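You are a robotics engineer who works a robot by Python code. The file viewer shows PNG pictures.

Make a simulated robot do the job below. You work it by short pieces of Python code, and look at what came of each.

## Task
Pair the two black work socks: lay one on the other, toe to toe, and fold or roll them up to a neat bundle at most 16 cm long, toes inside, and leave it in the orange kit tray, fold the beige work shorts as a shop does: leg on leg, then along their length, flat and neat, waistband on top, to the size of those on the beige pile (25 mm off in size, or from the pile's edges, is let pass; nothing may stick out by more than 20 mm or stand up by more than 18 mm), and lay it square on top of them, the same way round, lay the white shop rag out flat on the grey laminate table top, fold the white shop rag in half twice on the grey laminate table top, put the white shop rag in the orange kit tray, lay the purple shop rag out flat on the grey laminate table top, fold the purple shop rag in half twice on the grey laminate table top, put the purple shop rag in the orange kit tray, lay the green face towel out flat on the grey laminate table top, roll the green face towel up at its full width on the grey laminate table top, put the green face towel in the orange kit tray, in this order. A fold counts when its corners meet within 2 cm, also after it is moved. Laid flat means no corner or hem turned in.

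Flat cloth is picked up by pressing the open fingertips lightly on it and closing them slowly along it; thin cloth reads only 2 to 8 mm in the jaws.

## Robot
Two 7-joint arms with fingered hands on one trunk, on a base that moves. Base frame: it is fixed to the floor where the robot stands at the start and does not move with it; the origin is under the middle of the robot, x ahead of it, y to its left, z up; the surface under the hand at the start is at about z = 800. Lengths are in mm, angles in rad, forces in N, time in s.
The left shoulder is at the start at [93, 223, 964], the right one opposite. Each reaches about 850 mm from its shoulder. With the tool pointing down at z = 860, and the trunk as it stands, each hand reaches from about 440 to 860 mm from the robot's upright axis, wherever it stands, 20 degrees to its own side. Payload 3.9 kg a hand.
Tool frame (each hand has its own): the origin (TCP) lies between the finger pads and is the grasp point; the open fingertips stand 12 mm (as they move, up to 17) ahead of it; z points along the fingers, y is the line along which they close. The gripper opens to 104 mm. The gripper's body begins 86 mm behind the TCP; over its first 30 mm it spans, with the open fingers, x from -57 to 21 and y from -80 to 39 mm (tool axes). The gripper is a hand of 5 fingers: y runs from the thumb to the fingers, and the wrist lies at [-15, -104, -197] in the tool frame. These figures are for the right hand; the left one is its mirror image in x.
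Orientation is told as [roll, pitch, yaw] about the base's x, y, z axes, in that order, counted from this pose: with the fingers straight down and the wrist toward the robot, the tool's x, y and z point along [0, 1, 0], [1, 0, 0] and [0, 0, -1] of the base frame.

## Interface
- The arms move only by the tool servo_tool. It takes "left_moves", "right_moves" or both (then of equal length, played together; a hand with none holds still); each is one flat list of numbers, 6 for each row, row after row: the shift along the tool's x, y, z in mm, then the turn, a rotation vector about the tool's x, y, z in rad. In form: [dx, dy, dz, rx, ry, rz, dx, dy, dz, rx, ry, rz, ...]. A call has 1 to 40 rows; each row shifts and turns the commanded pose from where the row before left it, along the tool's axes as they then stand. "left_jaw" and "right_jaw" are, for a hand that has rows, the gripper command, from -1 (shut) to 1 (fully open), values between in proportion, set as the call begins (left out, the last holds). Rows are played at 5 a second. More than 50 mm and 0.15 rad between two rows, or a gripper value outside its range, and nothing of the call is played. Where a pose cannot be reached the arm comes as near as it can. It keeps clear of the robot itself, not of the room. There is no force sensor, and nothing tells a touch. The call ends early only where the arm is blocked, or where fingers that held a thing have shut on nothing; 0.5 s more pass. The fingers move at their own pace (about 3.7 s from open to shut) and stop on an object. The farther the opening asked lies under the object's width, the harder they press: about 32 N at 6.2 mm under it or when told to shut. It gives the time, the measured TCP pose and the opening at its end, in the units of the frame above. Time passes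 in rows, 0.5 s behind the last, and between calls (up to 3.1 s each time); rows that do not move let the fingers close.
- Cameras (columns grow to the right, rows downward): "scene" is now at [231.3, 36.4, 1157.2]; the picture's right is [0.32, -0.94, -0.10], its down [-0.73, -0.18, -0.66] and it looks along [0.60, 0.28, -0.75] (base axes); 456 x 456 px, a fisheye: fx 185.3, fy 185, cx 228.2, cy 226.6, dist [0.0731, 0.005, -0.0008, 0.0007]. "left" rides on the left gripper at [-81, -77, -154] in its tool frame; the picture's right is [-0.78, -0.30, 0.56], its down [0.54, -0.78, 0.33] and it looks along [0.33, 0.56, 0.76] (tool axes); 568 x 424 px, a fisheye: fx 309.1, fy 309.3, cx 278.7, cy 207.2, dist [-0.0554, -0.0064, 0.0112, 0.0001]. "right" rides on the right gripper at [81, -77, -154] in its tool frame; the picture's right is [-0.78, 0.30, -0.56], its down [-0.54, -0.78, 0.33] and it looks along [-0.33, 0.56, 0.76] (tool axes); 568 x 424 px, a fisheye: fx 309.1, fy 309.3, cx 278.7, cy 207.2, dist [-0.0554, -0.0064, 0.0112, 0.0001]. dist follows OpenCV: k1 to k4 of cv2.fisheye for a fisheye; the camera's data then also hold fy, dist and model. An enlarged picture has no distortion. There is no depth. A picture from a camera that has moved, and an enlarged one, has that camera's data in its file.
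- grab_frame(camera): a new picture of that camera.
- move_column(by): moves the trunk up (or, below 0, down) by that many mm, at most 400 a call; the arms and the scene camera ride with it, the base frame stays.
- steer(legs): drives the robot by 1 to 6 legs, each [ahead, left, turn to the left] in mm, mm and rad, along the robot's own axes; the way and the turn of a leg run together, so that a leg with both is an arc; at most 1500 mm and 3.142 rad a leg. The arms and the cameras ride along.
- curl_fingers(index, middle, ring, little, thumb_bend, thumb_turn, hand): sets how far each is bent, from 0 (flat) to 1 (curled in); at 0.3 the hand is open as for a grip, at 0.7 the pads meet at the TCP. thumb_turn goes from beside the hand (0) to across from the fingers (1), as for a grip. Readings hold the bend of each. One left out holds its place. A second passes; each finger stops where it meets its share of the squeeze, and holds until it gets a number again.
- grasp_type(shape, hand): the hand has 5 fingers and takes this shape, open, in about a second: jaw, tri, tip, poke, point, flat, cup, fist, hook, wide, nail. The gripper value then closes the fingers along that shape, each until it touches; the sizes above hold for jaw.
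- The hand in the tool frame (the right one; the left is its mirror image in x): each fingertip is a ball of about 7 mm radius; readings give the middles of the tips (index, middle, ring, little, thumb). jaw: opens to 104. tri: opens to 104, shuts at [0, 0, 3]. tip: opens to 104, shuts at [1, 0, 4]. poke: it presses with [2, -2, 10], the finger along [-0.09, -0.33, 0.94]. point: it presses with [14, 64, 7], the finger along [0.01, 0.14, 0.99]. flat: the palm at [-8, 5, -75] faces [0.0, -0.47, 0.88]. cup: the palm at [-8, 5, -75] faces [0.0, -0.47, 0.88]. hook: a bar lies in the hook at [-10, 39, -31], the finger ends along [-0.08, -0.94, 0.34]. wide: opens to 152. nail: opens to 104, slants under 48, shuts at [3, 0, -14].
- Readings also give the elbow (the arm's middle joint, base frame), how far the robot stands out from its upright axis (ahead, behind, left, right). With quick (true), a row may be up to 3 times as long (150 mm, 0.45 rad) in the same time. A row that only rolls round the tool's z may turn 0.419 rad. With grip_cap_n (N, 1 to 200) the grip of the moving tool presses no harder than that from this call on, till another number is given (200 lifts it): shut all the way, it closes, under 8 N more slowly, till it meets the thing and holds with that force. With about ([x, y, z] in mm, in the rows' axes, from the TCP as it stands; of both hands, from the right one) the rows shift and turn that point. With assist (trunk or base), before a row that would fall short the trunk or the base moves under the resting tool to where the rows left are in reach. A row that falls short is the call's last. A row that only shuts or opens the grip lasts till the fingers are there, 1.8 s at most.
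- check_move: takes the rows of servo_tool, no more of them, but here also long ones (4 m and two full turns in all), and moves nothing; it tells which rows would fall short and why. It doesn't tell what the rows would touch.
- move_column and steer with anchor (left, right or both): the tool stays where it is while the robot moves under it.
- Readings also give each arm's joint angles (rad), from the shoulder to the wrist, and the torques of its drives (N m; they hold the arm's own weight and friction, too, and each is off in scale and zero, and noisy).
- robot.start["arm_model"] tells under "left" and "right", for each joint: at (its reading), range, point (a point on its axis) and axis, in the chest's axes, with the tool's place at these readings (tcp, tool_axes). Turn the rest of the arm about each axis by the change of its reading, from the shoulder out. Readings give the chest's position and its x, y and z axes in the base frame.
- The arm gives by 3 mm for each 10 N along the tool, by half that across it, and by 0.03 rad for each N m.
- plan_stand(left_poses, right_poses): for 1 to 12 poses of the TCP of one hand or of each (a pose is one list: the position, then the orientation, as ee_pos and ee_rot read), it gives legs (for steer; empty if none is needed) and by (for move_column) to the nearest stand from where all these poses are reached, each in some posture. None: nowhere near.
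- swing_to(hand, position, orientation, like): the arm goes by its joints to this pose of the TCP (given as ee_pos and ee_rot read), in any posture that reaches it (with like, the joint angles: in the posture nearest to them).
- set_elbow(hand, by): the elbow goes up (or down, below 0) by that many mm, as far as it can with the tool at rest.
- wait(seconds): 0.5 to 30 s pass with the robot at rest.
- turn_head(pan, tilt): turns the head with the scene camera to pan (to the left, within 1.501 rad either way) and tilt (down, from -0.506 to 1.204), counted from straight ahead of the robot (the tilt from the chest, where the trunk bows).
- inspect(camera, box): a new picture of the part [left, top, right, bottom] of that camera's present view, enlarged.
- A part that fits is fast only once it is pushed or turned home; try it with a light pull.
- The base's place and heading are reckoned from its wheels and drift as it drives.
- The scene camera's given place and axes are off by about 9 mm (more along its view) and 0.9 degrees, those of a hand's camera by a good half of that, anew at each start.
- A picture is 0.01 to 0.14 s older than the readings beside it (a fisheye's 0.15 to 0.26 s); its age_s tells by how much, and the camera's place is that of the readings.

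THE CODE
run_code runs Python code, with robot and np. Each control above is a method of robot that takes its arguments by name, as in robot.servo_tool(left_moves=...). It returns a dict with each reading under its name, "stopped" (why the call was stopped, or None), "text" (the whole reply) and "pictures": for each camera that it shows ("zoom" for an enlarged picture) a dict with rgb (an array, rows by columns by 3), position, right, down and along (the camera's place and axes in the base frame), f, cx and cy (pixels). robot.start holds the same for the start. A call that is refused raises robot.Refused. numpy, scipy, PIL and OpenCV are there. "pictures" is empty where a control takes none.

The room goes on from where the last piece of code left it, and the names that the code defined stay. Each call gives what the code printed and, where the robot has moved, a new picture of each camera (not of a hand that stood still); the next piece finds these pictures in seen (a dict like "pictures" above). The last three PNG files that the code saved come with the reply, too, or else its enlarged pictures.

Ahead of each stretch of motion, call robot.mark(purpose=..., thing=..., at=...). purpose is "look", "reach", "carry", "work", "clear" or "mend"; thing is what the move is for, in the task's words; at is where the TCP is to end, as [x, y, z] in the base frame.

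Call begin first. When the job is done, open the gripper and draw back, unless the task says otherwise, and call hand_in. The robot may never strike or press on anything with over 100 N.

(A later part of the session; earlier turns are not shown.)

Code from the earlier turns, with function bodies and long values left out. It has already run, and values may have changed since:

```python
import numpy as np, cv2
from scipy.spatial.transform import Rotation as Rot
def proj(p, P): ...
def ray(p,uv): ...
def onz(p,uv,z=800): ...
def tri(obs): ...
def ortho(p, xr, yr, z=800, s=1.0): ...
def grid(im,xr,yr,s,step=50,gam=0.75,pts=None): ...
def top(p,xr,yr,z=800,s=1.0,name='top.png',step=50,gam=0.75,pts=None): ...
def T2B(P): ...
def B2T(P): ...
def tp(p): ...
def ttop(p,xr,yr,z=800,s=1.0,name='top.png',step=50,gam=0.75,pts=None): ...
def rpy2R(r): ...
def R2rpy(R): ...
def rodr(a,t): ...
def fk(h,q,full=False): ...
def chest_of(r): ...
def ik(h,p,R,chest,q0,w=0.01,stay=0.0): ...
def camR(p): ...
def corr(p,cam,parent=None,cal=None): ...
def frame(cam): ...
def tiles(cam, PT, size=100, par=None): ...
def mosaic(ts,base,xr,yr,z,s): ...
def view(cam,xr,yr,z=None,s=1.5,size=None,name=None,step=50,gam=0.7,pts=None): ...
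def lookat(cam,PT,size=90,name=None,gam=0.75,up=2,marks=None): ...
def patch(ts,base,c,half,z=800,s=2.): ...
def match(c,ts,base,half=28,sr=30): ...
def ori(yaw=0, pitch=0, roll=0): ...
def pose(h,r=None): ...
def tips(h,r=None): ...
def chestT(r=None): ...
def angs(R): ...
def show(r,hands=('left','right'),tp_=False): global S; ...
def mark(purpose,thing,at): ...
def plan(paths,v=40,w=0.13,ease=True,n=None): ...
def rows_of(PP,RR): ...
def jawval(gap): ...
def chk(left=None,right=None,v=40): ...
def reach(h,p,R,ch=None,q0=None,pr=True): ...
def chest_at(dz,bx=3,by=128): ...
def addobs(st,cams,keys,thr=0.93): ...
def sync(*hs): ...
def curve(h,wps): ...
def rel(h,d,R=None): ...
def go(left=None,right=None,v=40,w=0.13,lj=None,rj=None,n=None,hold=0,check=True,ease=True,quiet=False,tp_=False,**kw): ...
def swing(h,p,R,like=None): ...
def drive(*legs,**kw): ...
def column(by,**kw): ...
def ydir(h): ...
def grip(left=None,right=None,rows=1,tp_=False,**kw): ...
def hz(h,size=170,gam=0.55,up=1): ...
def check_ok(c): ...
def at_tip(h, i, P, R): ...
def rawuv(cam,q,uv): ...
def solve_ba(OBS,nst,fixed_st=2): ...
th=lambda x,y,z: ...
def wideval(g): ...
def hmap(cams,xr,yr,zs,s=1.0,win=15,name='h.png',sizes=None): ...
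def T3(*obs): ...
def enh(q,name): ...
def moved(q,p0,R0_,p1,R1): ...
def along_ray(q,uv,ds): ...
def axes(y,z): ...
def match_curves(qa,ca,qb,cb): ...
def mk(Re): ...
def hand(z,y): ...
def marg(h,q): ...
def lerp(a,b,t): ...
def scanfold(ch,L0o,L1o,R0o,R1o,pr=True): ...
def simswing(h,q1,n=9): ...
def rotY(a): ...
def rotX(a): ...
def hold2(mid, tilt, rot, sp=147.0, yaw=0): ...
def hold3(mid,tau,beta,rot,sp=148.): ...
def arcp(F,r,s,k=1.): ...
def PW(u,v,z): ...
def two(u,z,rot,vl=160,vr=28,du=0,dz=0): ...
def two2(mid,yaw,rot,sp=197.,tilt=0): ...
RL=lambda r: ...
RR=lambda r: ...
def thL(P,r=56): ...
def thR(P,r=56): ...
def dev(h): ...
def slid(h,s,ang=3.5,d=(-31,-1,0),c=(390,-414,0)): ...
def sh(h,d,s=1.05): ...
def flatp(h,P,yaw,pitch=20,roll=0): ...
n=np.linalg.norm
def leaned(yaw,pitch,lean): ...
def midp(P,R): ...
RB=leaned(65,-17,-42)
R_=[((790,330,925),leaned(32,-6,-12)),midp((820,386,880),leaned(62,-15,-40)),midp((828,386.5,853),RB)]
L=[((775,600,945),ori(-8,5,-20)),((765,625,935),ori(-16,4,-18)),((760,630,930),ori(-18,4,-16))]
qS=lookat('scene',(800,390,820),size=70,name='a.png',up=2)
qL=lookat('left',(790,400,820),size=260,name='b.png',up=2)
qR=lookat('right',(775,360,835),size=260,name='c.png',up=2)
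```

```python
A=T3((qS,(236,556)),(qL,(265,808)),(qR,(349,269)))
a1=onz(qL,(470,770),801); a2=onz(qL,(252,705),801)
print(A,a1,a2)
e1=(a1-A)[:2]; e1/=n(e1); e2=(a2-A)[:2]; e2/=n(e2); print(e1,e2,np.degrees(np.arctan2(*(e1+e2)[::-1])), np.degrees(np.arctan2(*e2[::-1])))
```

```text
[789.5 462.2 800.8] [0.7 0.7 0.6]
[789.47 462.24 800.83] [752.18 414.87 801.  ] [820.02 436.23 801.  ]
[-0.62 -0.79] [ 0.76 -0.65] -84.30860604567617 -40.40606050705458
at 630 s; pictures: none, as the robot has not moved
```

```python
RA=ori(-45,0,-14)
PA=np.array([*(A[:2]+13*e1+11*e2),807.5])
mark('reach','white shop rag',tuple(PA))
go(left=[midp(PA+(-8,25,45),ori(-38,0,-14)),midp(PA+(0,2,16),RA),midp(PA,RA)],v=22,lj=jawval(24),hold=1)
print(dev('left')[:4], np.round(tips('left')[[0,4]],1))
mark('work','white shop rag',tuple(PA+(-10,10,45)))
grip(left=-1,rows=4,grip_cap_n=22)
go(left=[midp(PA+(-8,0,38),RA)],v=14,hold=2)
qS=lookat('scene',(790,390,830),size=70,name='a.png',up=2)
qL=lookat('left',(780,400,830),size=300,name='b.png',up=2)
```

```text
t 632.3 stopped None baseT [ 88. 371.] -0.004
  left [791.2 444.  812. ] ypr [-45.2   0.1 -13.9] gap 26.3 q [ 1.52  0.01 -0.77  0.16  1.37 -1.16 -0.75] el [ 458.  581. 1036.]
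(array([ 0.8, -1.5,  1.1]), array([-0.03, -0.14, -0.21]), 26.3, array([776.9, 458.1, 809.2])) [[802.8 430.1 808.5]
 [776.9 458.1 809.2]]
t 634.8 stopped None baseT [ 88. 371.] -0.004
  left [790.8 444.  813.4] ypr [-45.3  -0.1 -13.9] gap 0.0 q [ 1.52  0.02 -0.83  0.18  1.42 -1.16 -0.74] el [ 458.  583. 1034.]
t 636.2 stopped None baseT [ 88. 371.] -0.004
  left [783.8 445.1 846.9] ypr [-45.1  -0.3 -14. ] gap 0.0 q [ 1.47  0.13 -0.84  0.5   1.38 -1.23 -0.52] el [ 455.  621. 1019.]
at 636 s; pictures: scene, left, a.png, b.png
```

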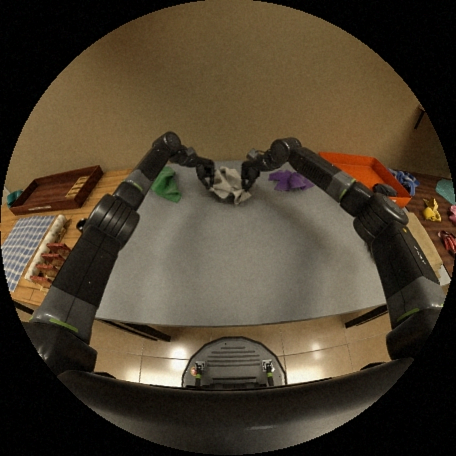

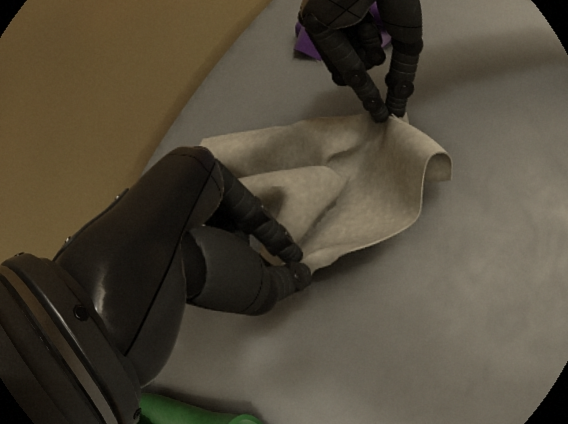

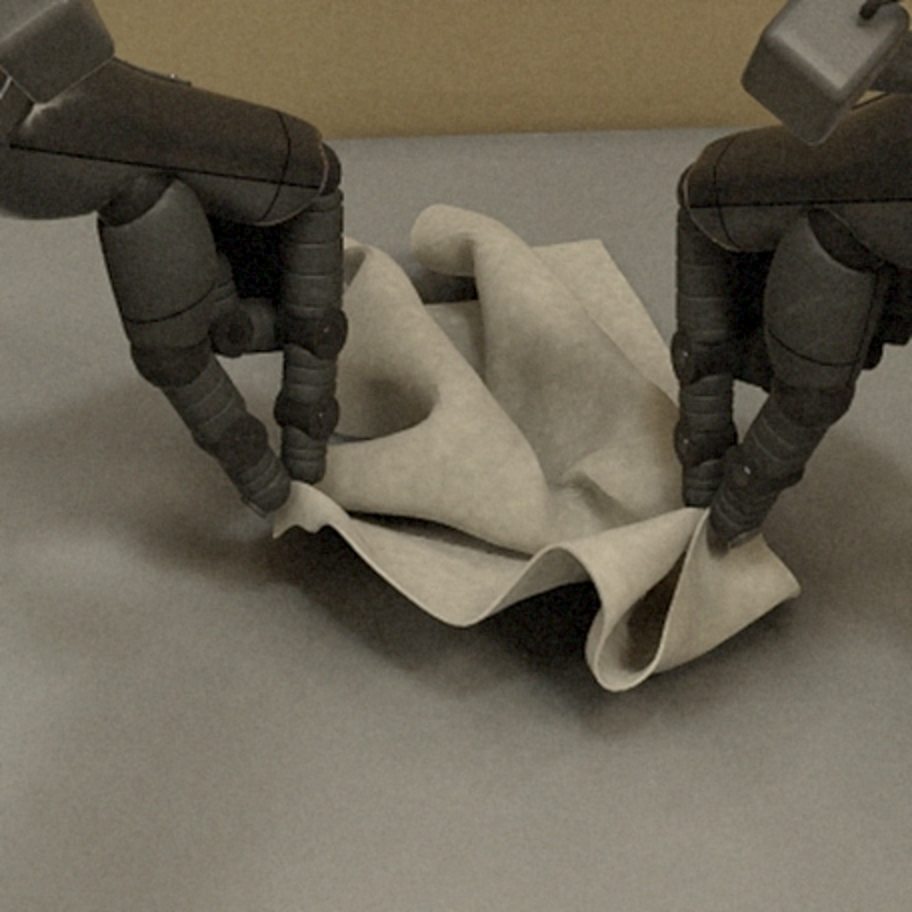

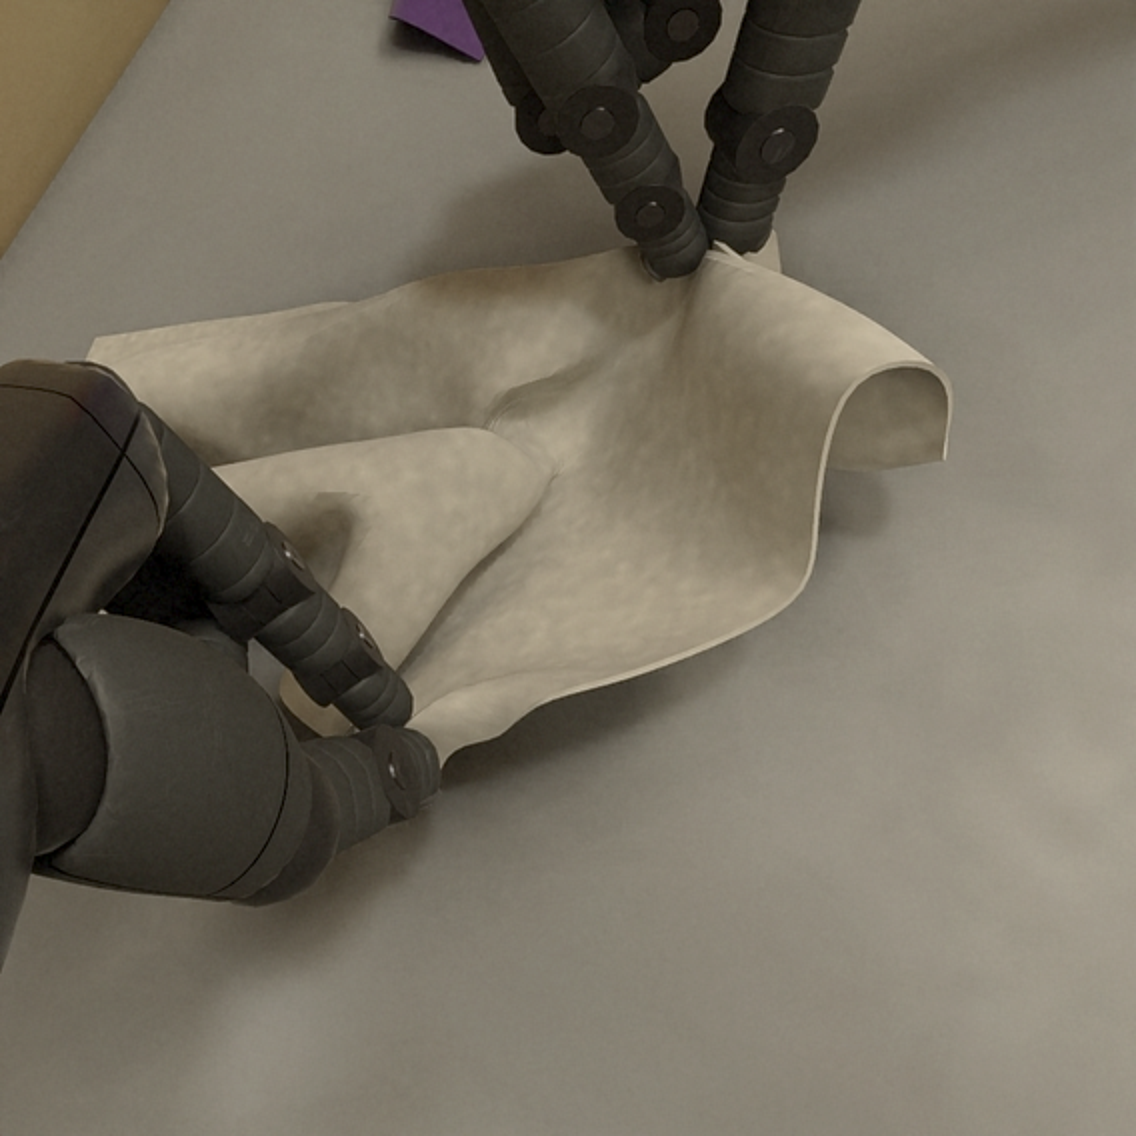

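```python
mark('work','white shop rag',(748,283,856))
go(right=[((748,283,856),ori(24,0,15))],n=7,hold=2,grip_cap_n=4)
print(dev('left')[:3],dev('right')[:3])
qS=lookat('scene',(790,370,830),size=70,name='a.png',up=2)
qL=lookat('left',(770,350,840),size=300,name='b.png',up=2)
```

```text
t 638.1 stopped None baseT [ 88. 371.] -0.004
  right [748.1 282.5 854.4] ypr [24.1 -0.2 15. ] gap 0.0 q [ 1.48  0.48 -1.28  1.18  1.39 -0.98  0.3 ] el [ 426.   12. 1021.]
(array([ 1.4, -1.2, -1.9]), array([ 0.22,  0.19, -0.1 ]), 0.0) (array([ 0.1, -0.5, -1.6]), array([-0.06,  0.16,  0.12]), 0.0)
at 638 s; pictures: scene, right, a.png, b.png
```

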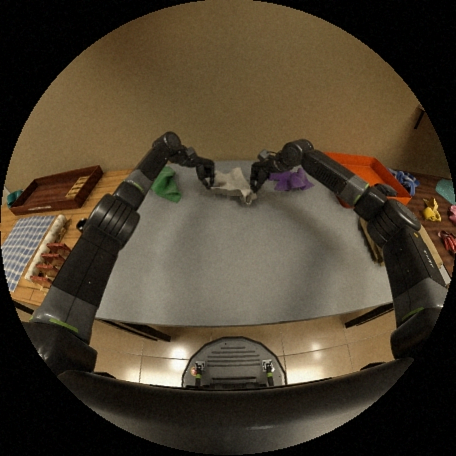

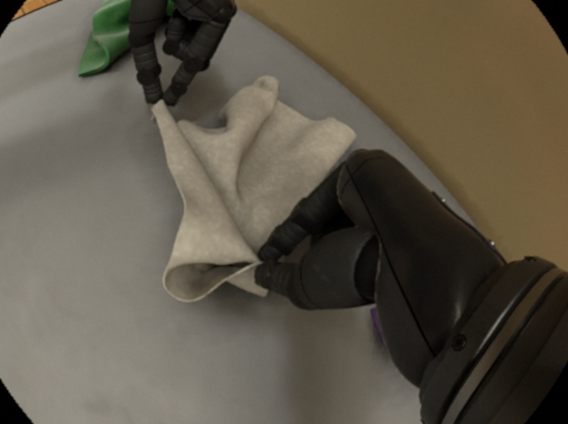

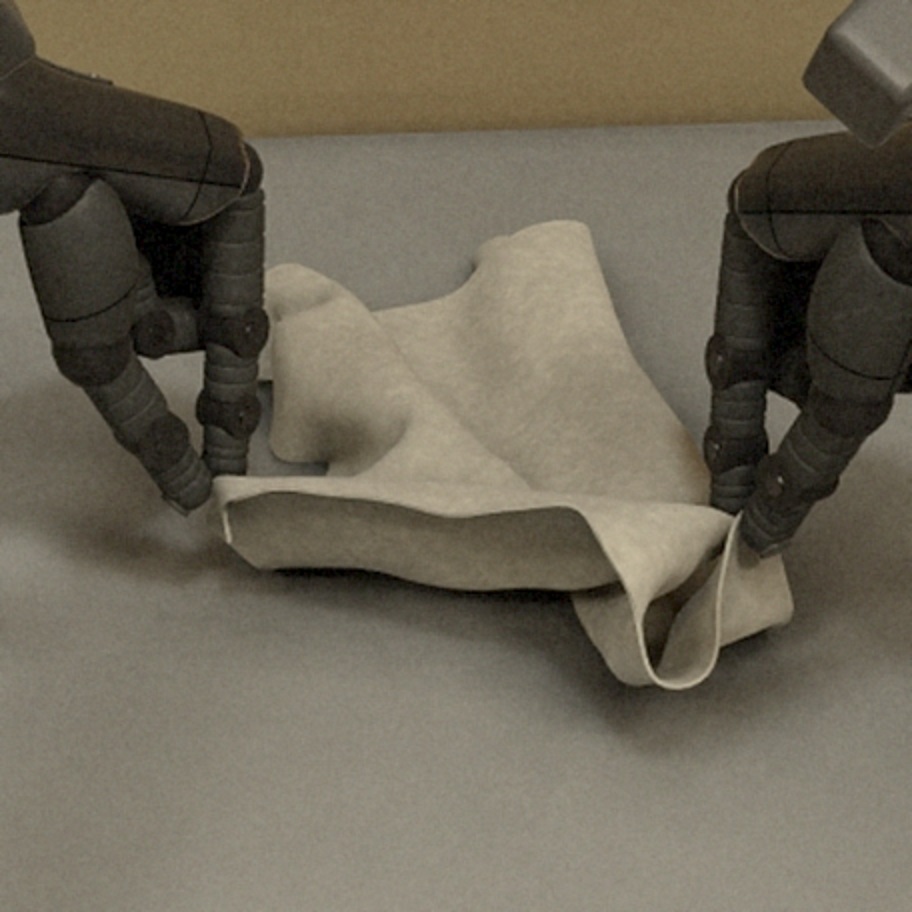

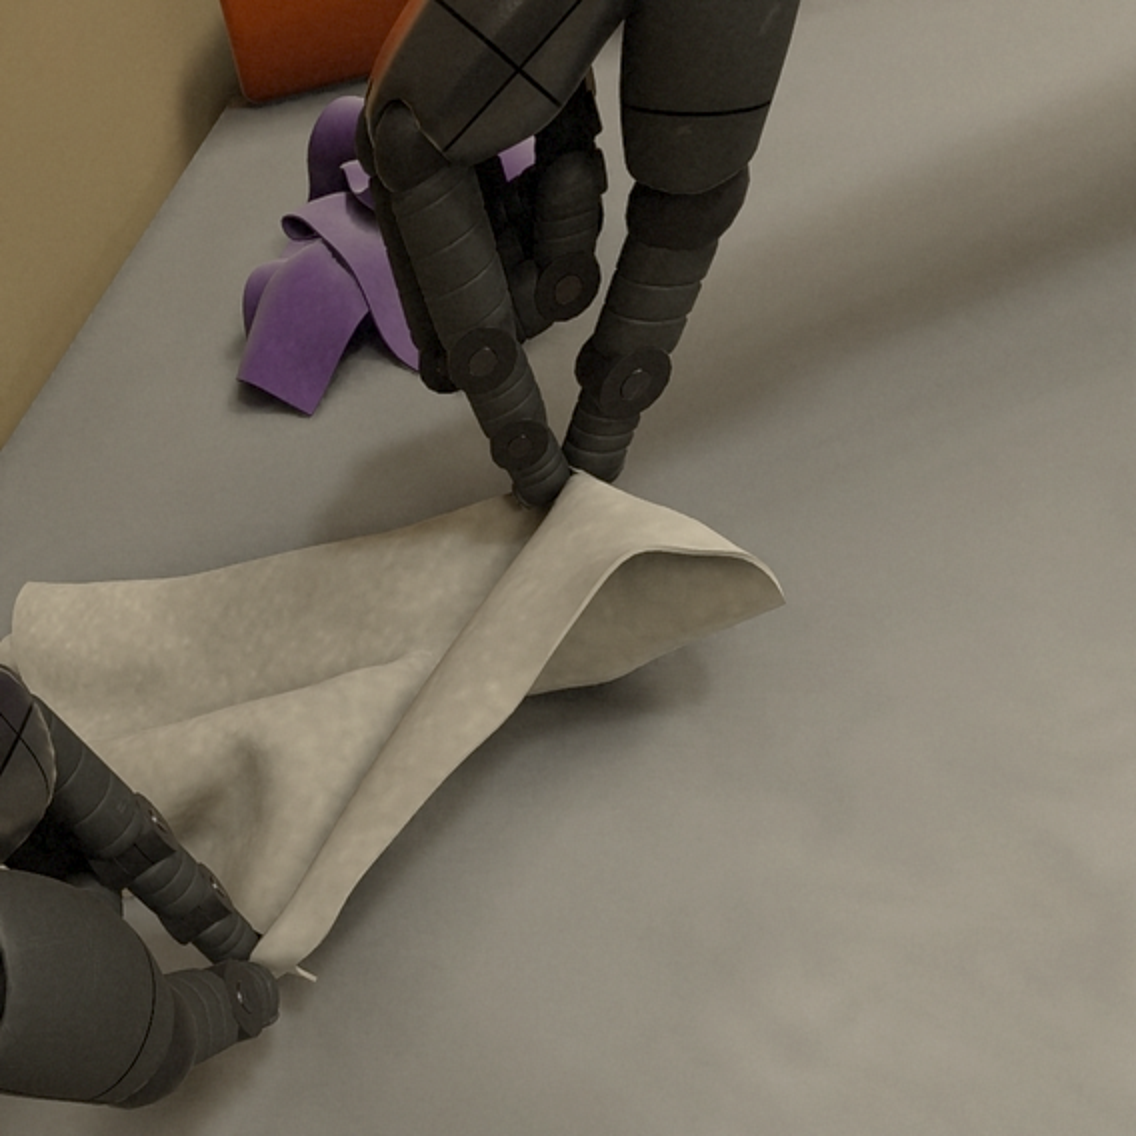

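```python
go(right=[((744,265,858),ori(22,0,15))],n=6,hold=2,grip_cap_n=2.5)
print(dev('left'),dev('right'))
qS=lookat('scene',(790,360,830),size=70,name='a.png',up=2)
qL=lookat('left',(770,340,840),size=300,name='b.png',up=2)
```

```text
t 640.4 stopped None baseT [ 88. 371.] -0.004
  right [744.  264.8 856.9] ypr [22.  -0.3 15.1] gap 0.0 q [ 1.48  0.53 -1.28  1.23  1.37 -0.99  0.35] el [ 419.   -4. 1021.]
(array([ 1.4, -1. , -1.9]), array([ 0.22,  0.19, -0.1 ]), 0.0, array([776.3, 449.3, 843.7]), array([19.72,  0.46,  2.53,  5.34,  0.66,  0.74, -0.02])) (array([ 0. , -0.2, -1.1]), array([ 0.01,  0.31, -0.  ]), 0.0, array([737.7, 262.3, 852.1]), array([17.87, -0.8 ,  4.81,  1.9 ,  0.19,  0.6 ,  0.2 ]))
at 640 s; pictures: scene, right, a.png, b.png
```

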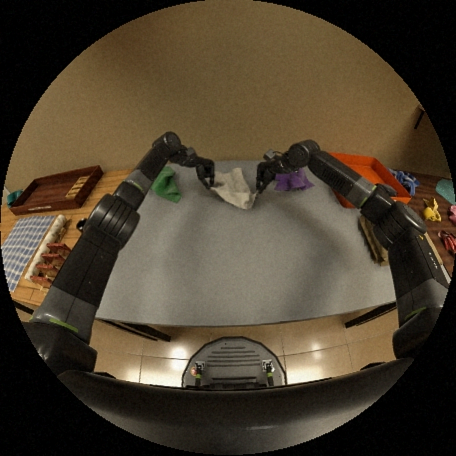

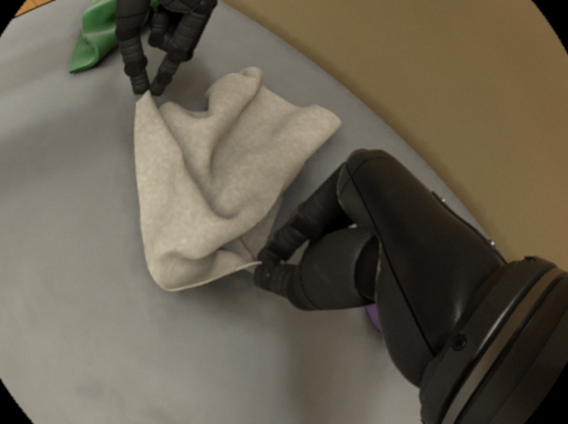

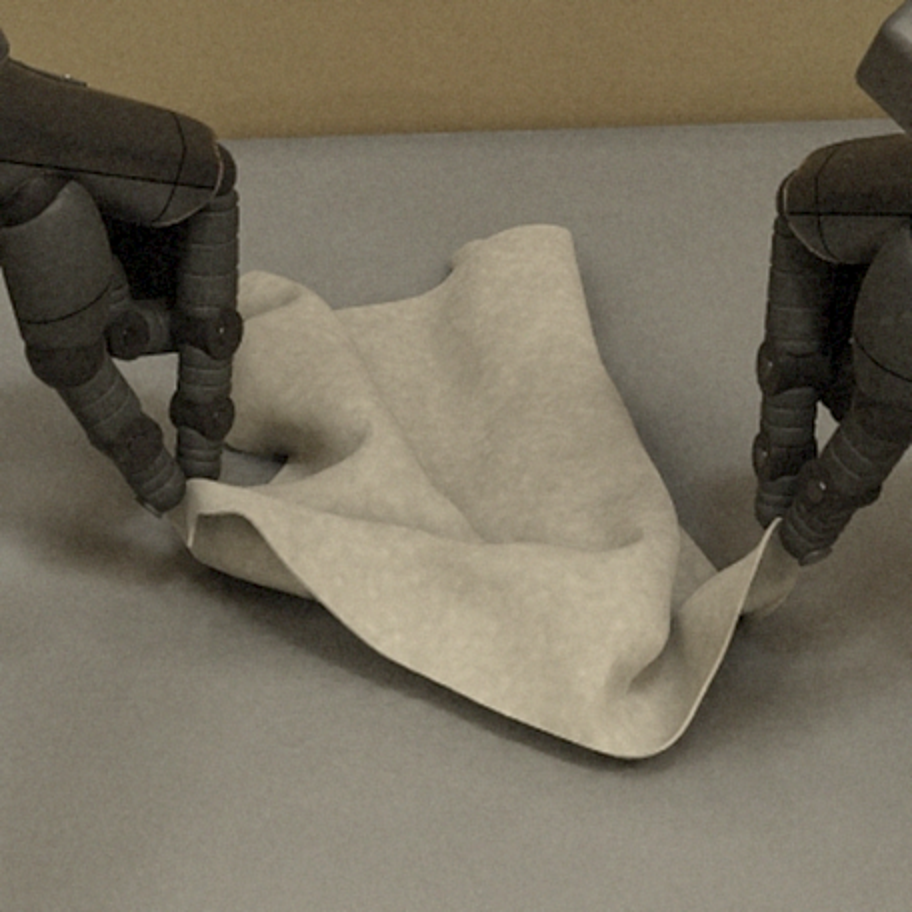

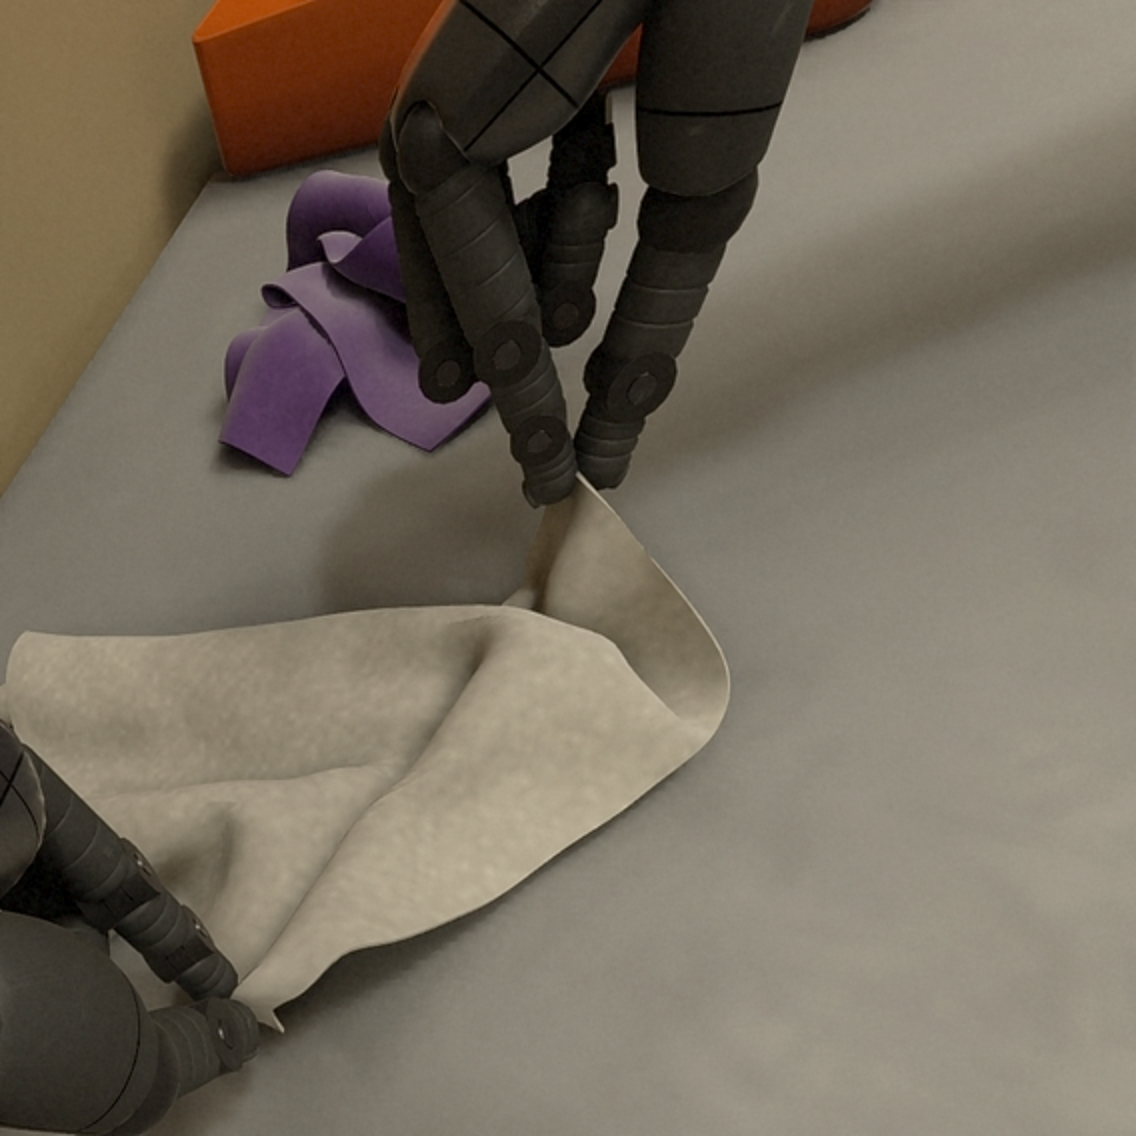

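```python
mark('work','white shop rag',(710,485,1105))
def pair(mid,sp,rot,yaw=0,roll=15,pitch0=0):
    M=Rot.from_euler('z',yaw,degrees=True).as_matrix(); d=M@np.array([0,sp/2,0.]); mid=np.array(mid,float)
    return (mid+d,M@rotY(rot)@ori(0,pitch0,-roll)),(mid-d,M@rotY(rot)@ori(0,pitch0,roll))
L=[((765,462,900),ori(-28,8,-14))]; R_=[((742,250,905),ori(14,8,15))]
W=[pair((730,362,1000),228,22),pair((710,365,1105),232,34)]
go(left=L+[w[0] for w in W],right=R_+[w[1] for w in W],v=26,hold=5,grip_cap_n=20)
qS=lookat('scene',(715,365,980),size=130,name='a.png',up=2)
qL=lookat('left',(715,365,980),size=400,name='b.png',up=1)
qR=lookat('right',(715,365,980),size=400,name='c.png',up=1)
```

```text
t 643.9 stopped None baseT [ 88. 371.] -0.004
  left [ 710.4  480.4 1103.5] ypr [ -0.   33.9 -15. ] gap 1.4 q [ 1.39  0.56 -0.74  1.88  0.55 -1.34  0.93] el [ 410.  754. 1009.]
  right [ 710.3  248.8 1104.2] ypr [-0.  33.9 14.9] gap 0.0 q [ 1.69  0.75 -1.16  1.88  0.69 -1.14  1.18] el [ 385.  -63. 1087.]
at 645 s; pictures: scene, right, left, a.png, b.png, c.png
```

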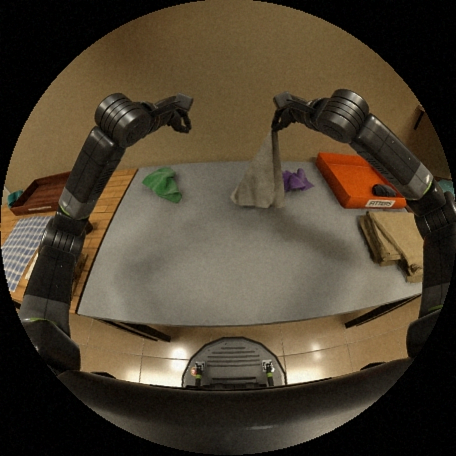

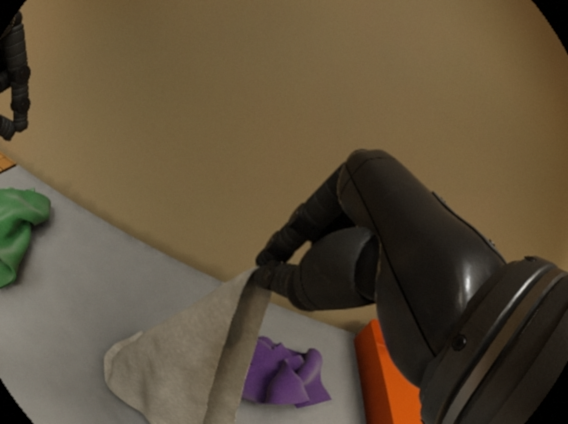

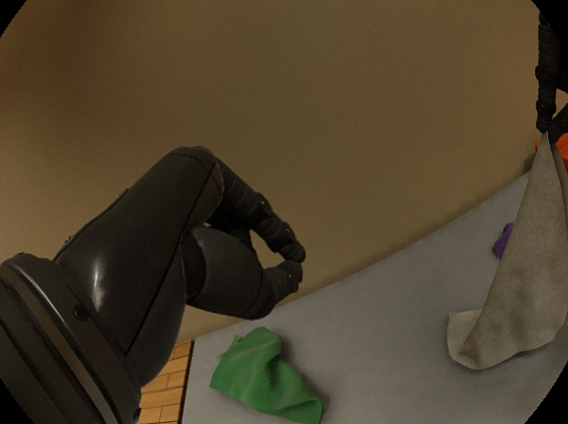

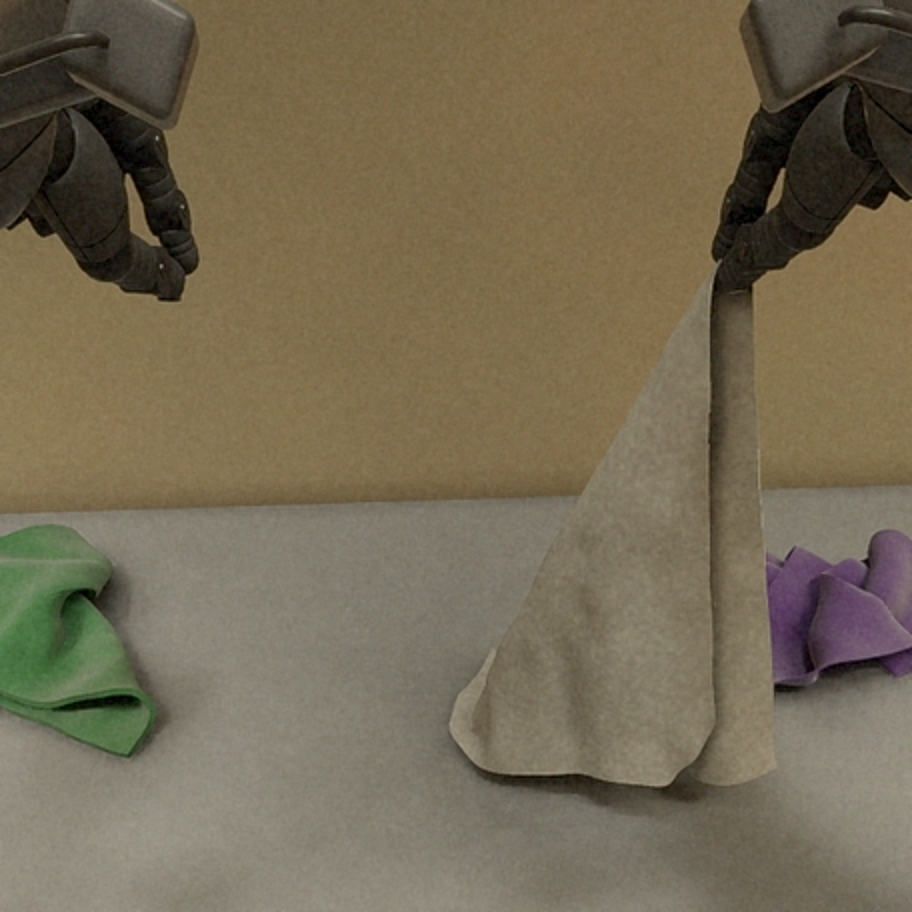

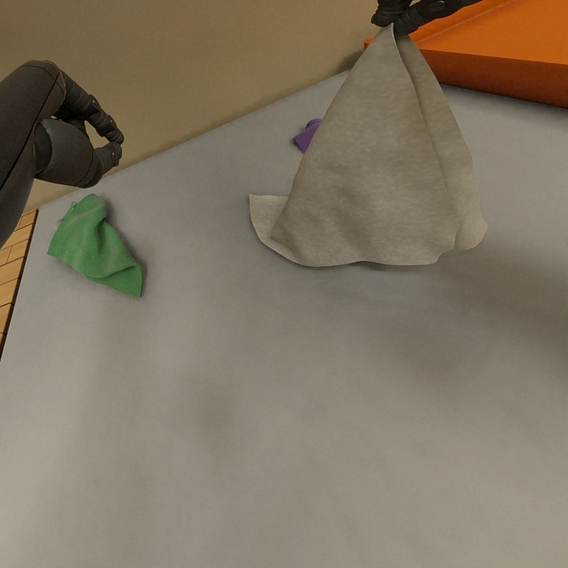

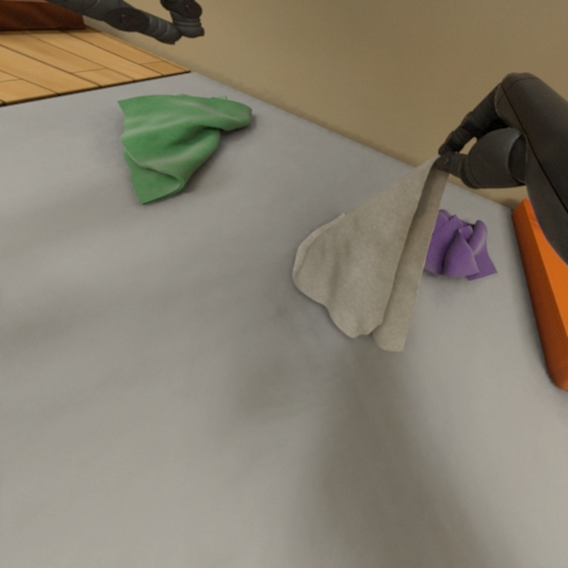

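```python
qS=lookat('scene',(690,290,840),size=70,name='a.png',up=2)
qL=lookat('left',(690,290,840),size=170,name='b.png',up=2)
qR=lookat('right',(690,290,840),size=170,name='c.png',up=2)
```

```text
at 645 s; pictures: a.png, b.png, c.png
```

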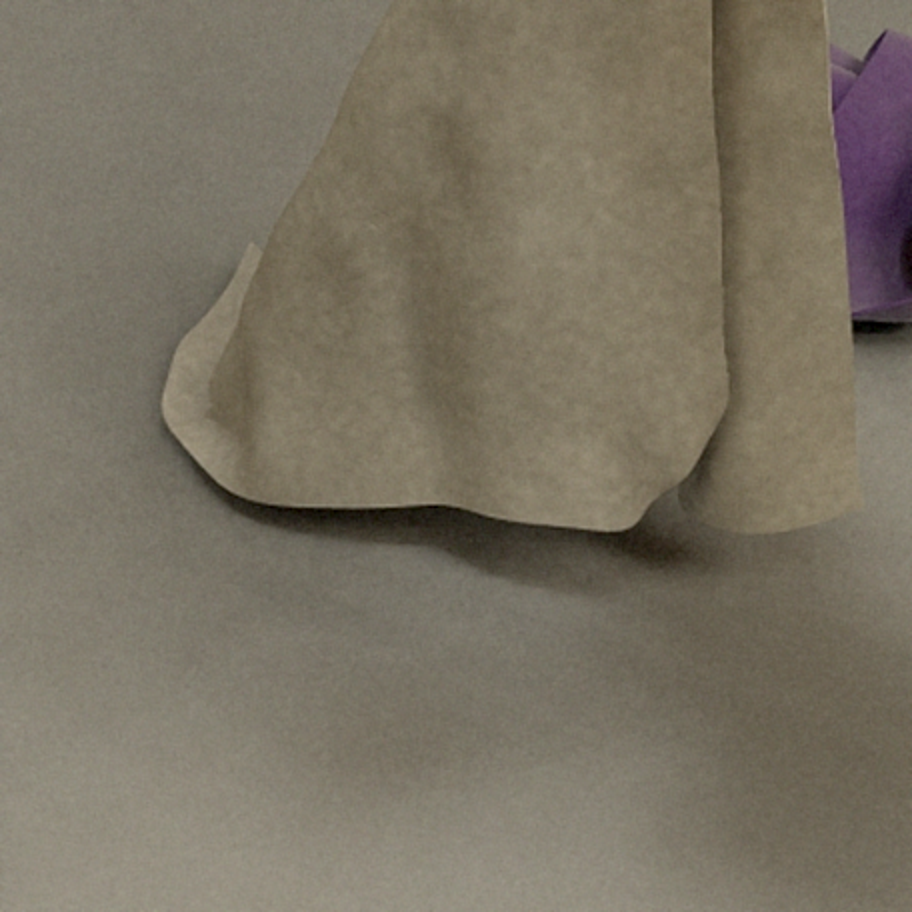

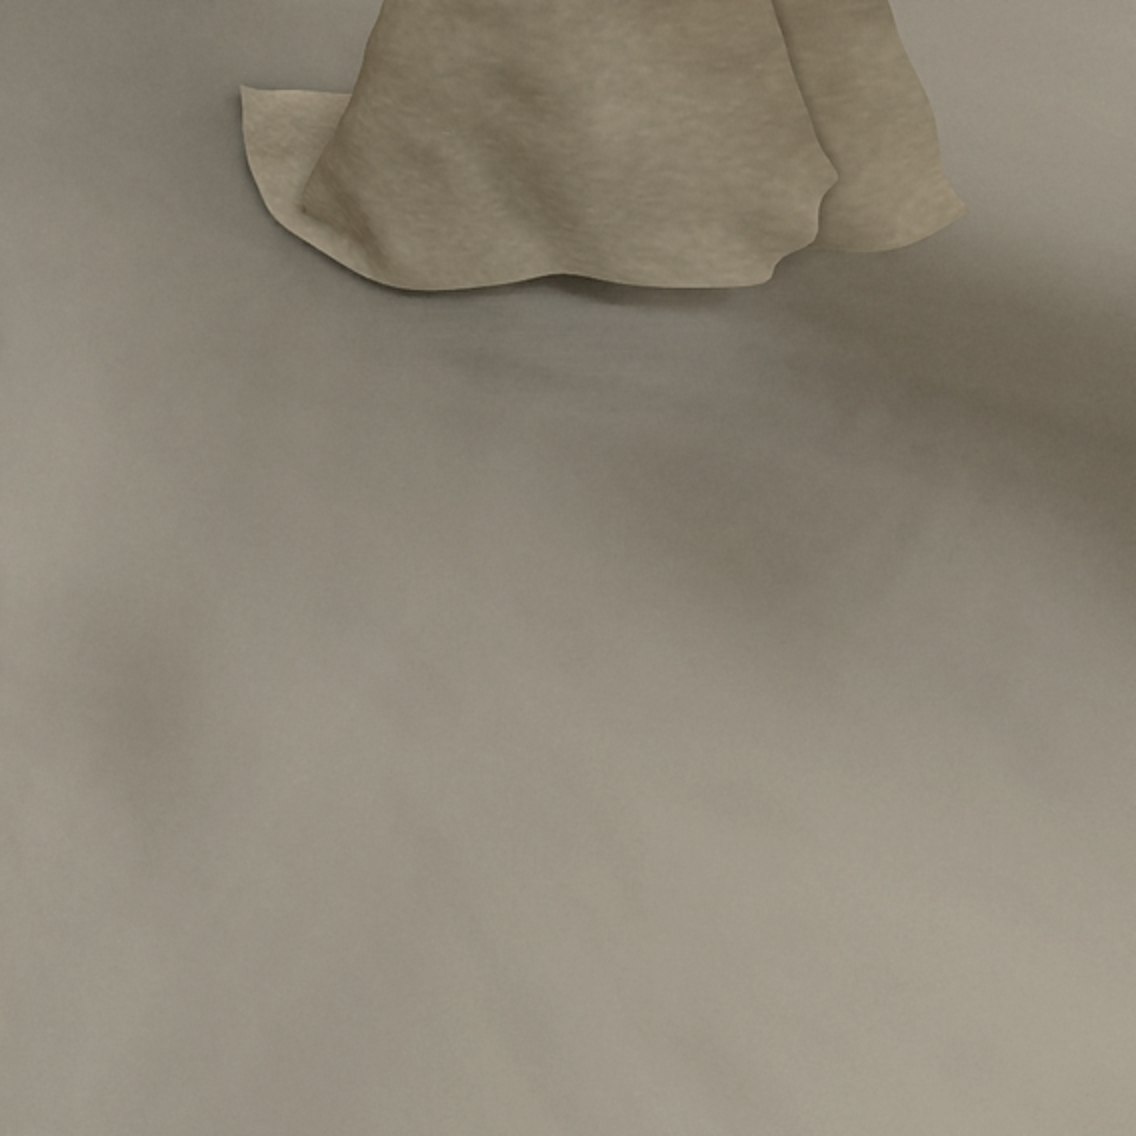

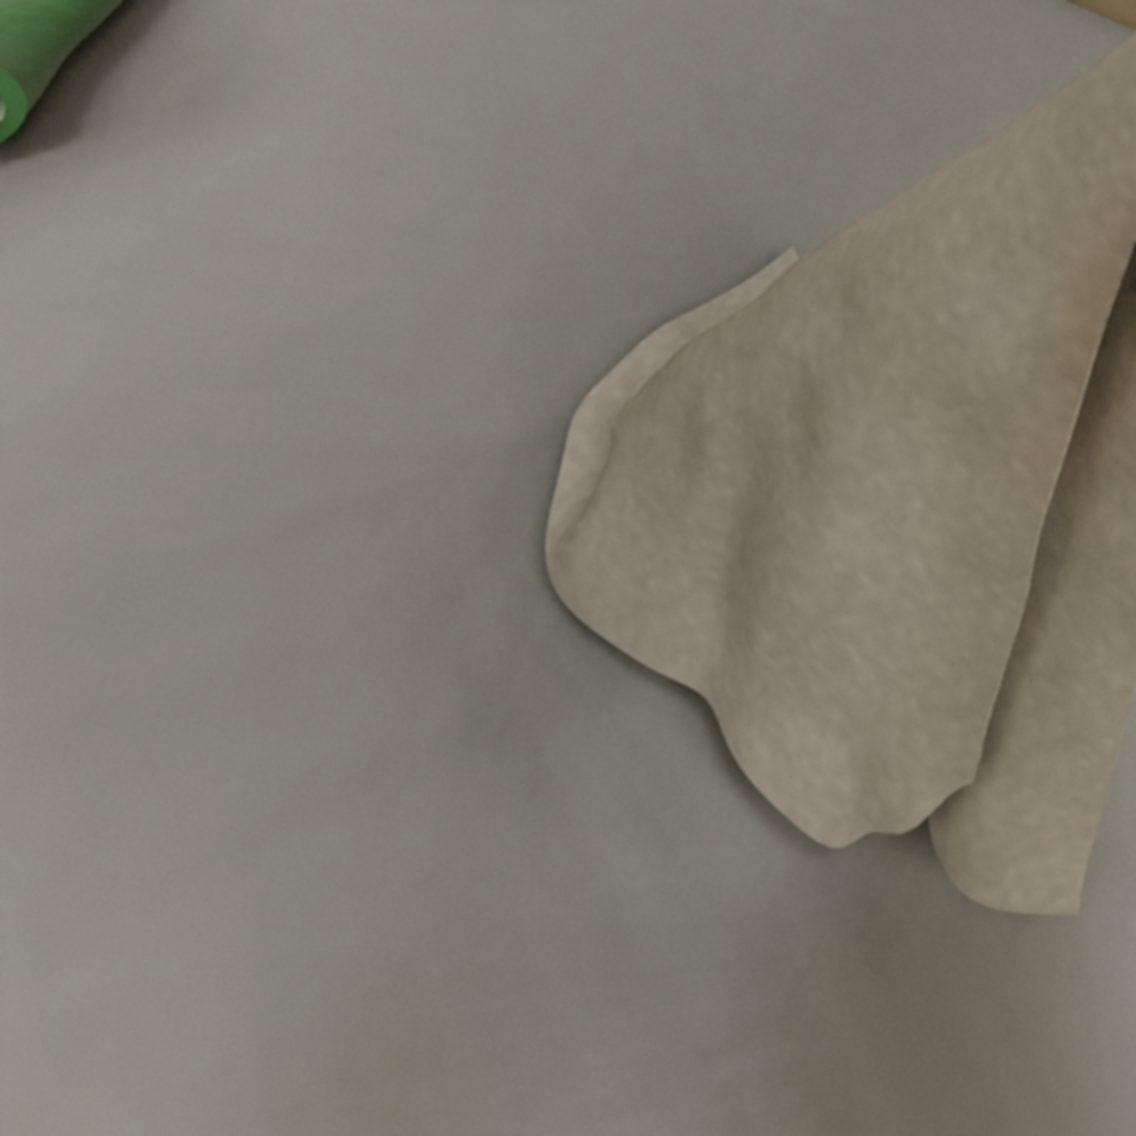

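```python
p1=T3((qS,(728,395)),(qL,(838,178)),(qR,(975,782)))
p2=T3((qS,(688,478)),(qL,(816,238)),(qR,(908,832)))
p3=T3((qS,(632,528)),(qL,(770,281)),(qR,(838,848)))
p4=T3((qS,(440,506)),(qL,(560,274)),(qR,(705,695)))
C=T3((qS,(860,510)),(qL,(967,210)),(qR,(1078,913)))
D=T3((qS,(252,243)),(qL,(241,86)),(qR,(794,247)))
Bp=tips('right')[[0,4]].mean(0); print(Bp,[round(n(p-Bp)) for p in (p1,p2,p3,p4,C,D)])
qS2=lookat('scene',(700,260,950),size=70,name='a.png',up=2)
```

```text
[673.8 223.  882.2] [1.4 0.2 1.3]
[671.1 230.  855.9] [0.7 0.2 0.6]
[671.  242.6 837.4] [0.5 0.9 0.7]
[695.2 289.9 824.1] [1.3 0.7 1.3]
[670.9 180.7 843.2] [1.5 0.3 1.4]
[829.3 336.8 814.2] [1.  0.9 1. ]
[ 709.67  249.65 1099.25] [222, 247, 265, 278, 268, 321]
at 645 s; pictures: a.png
```

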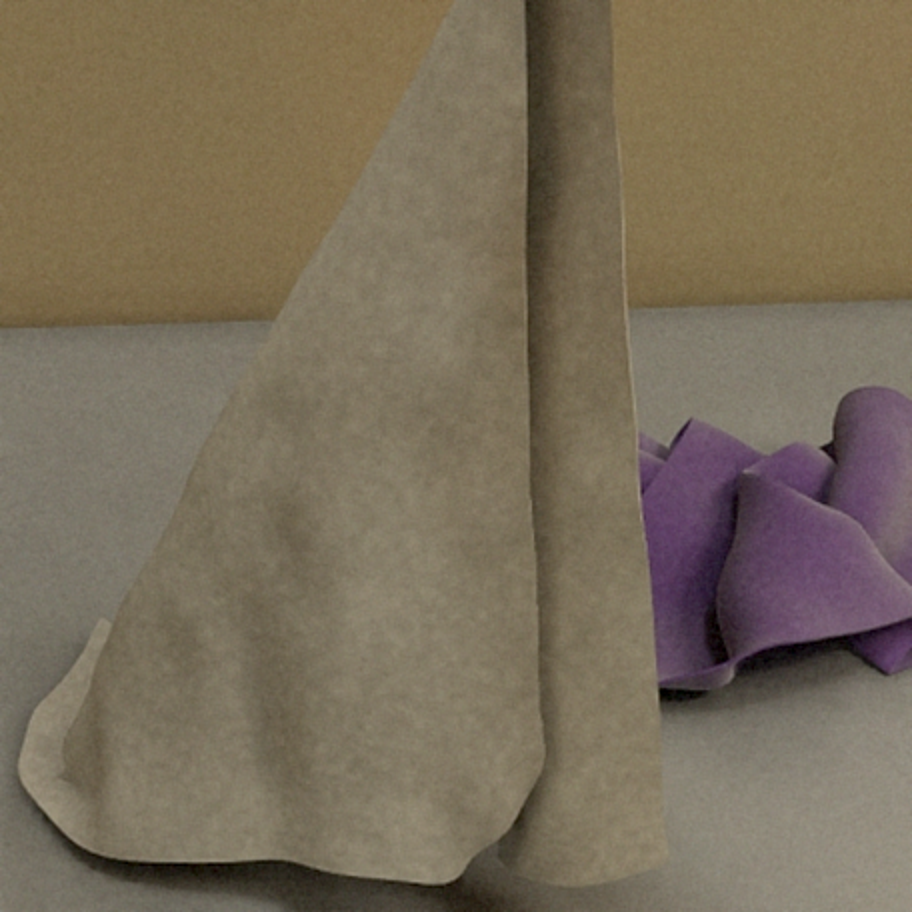

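```python
def Rz(a): return Rot.from_euler('z',a,degrees=True).as_matrix()
R1=Rz(-45)@rotY(48)@ori(0,0,0)
R_=[((700,245,1165),Rz(-18)@rotY(42)@ori(0,0,8)),((690,240,1205),R1)]
RLh=ori(-50,45,0)
L=[((660,480,1040),ori(-25,40,-8)),((610,450,975),RLh)]
print(chk(left=L,right=R_)['text'][:300])
mark('mend','white shop rag',(610,450,975))
go(left=L,right=R_,v=22,lj=jawval(50),hold=10)
qS=lookat('scene',(690,260,980),size=130,name='a.png',up=2)
qL=lookat('left',(690,260,950),size=300,name='b.png',up=2)
```

```text
every row is in reach
left fingertips at the last pose, as now bent (base frame): [[423.0, 625.0, 973.0], [389.0, 659.0, 1009.0], [391.0, 677.0, 1012.0], [392.0, 689.0, 1016.0], [418.0, 635.0, 968.0]]
right fingertips at the last pose, as now bent (base frame): [[571.0, 462.0, 1203.0], [523.0, 473.0
t 650.2 stopped None baseT [ 88. 371.] -0.004
  left [610.3 449.7 973.3] ypr [-49.5  44.9  -0.2] gap 51.1 q [ 1.03  0.95 -0.88  2.09  1.06 -0.43  0.23] el [300. 851. 965.]
  right [ 690.   239.5 1203.9] ypr [-44.8  47.9  -0.4] gap 0.0 q [ 2.27  0.2  -1.77  1.49  0.67 -2.01  1.63] el [ 407.  102. 1255.]
at 651 s; pictures: scene, right, left, a.png, b.png
```

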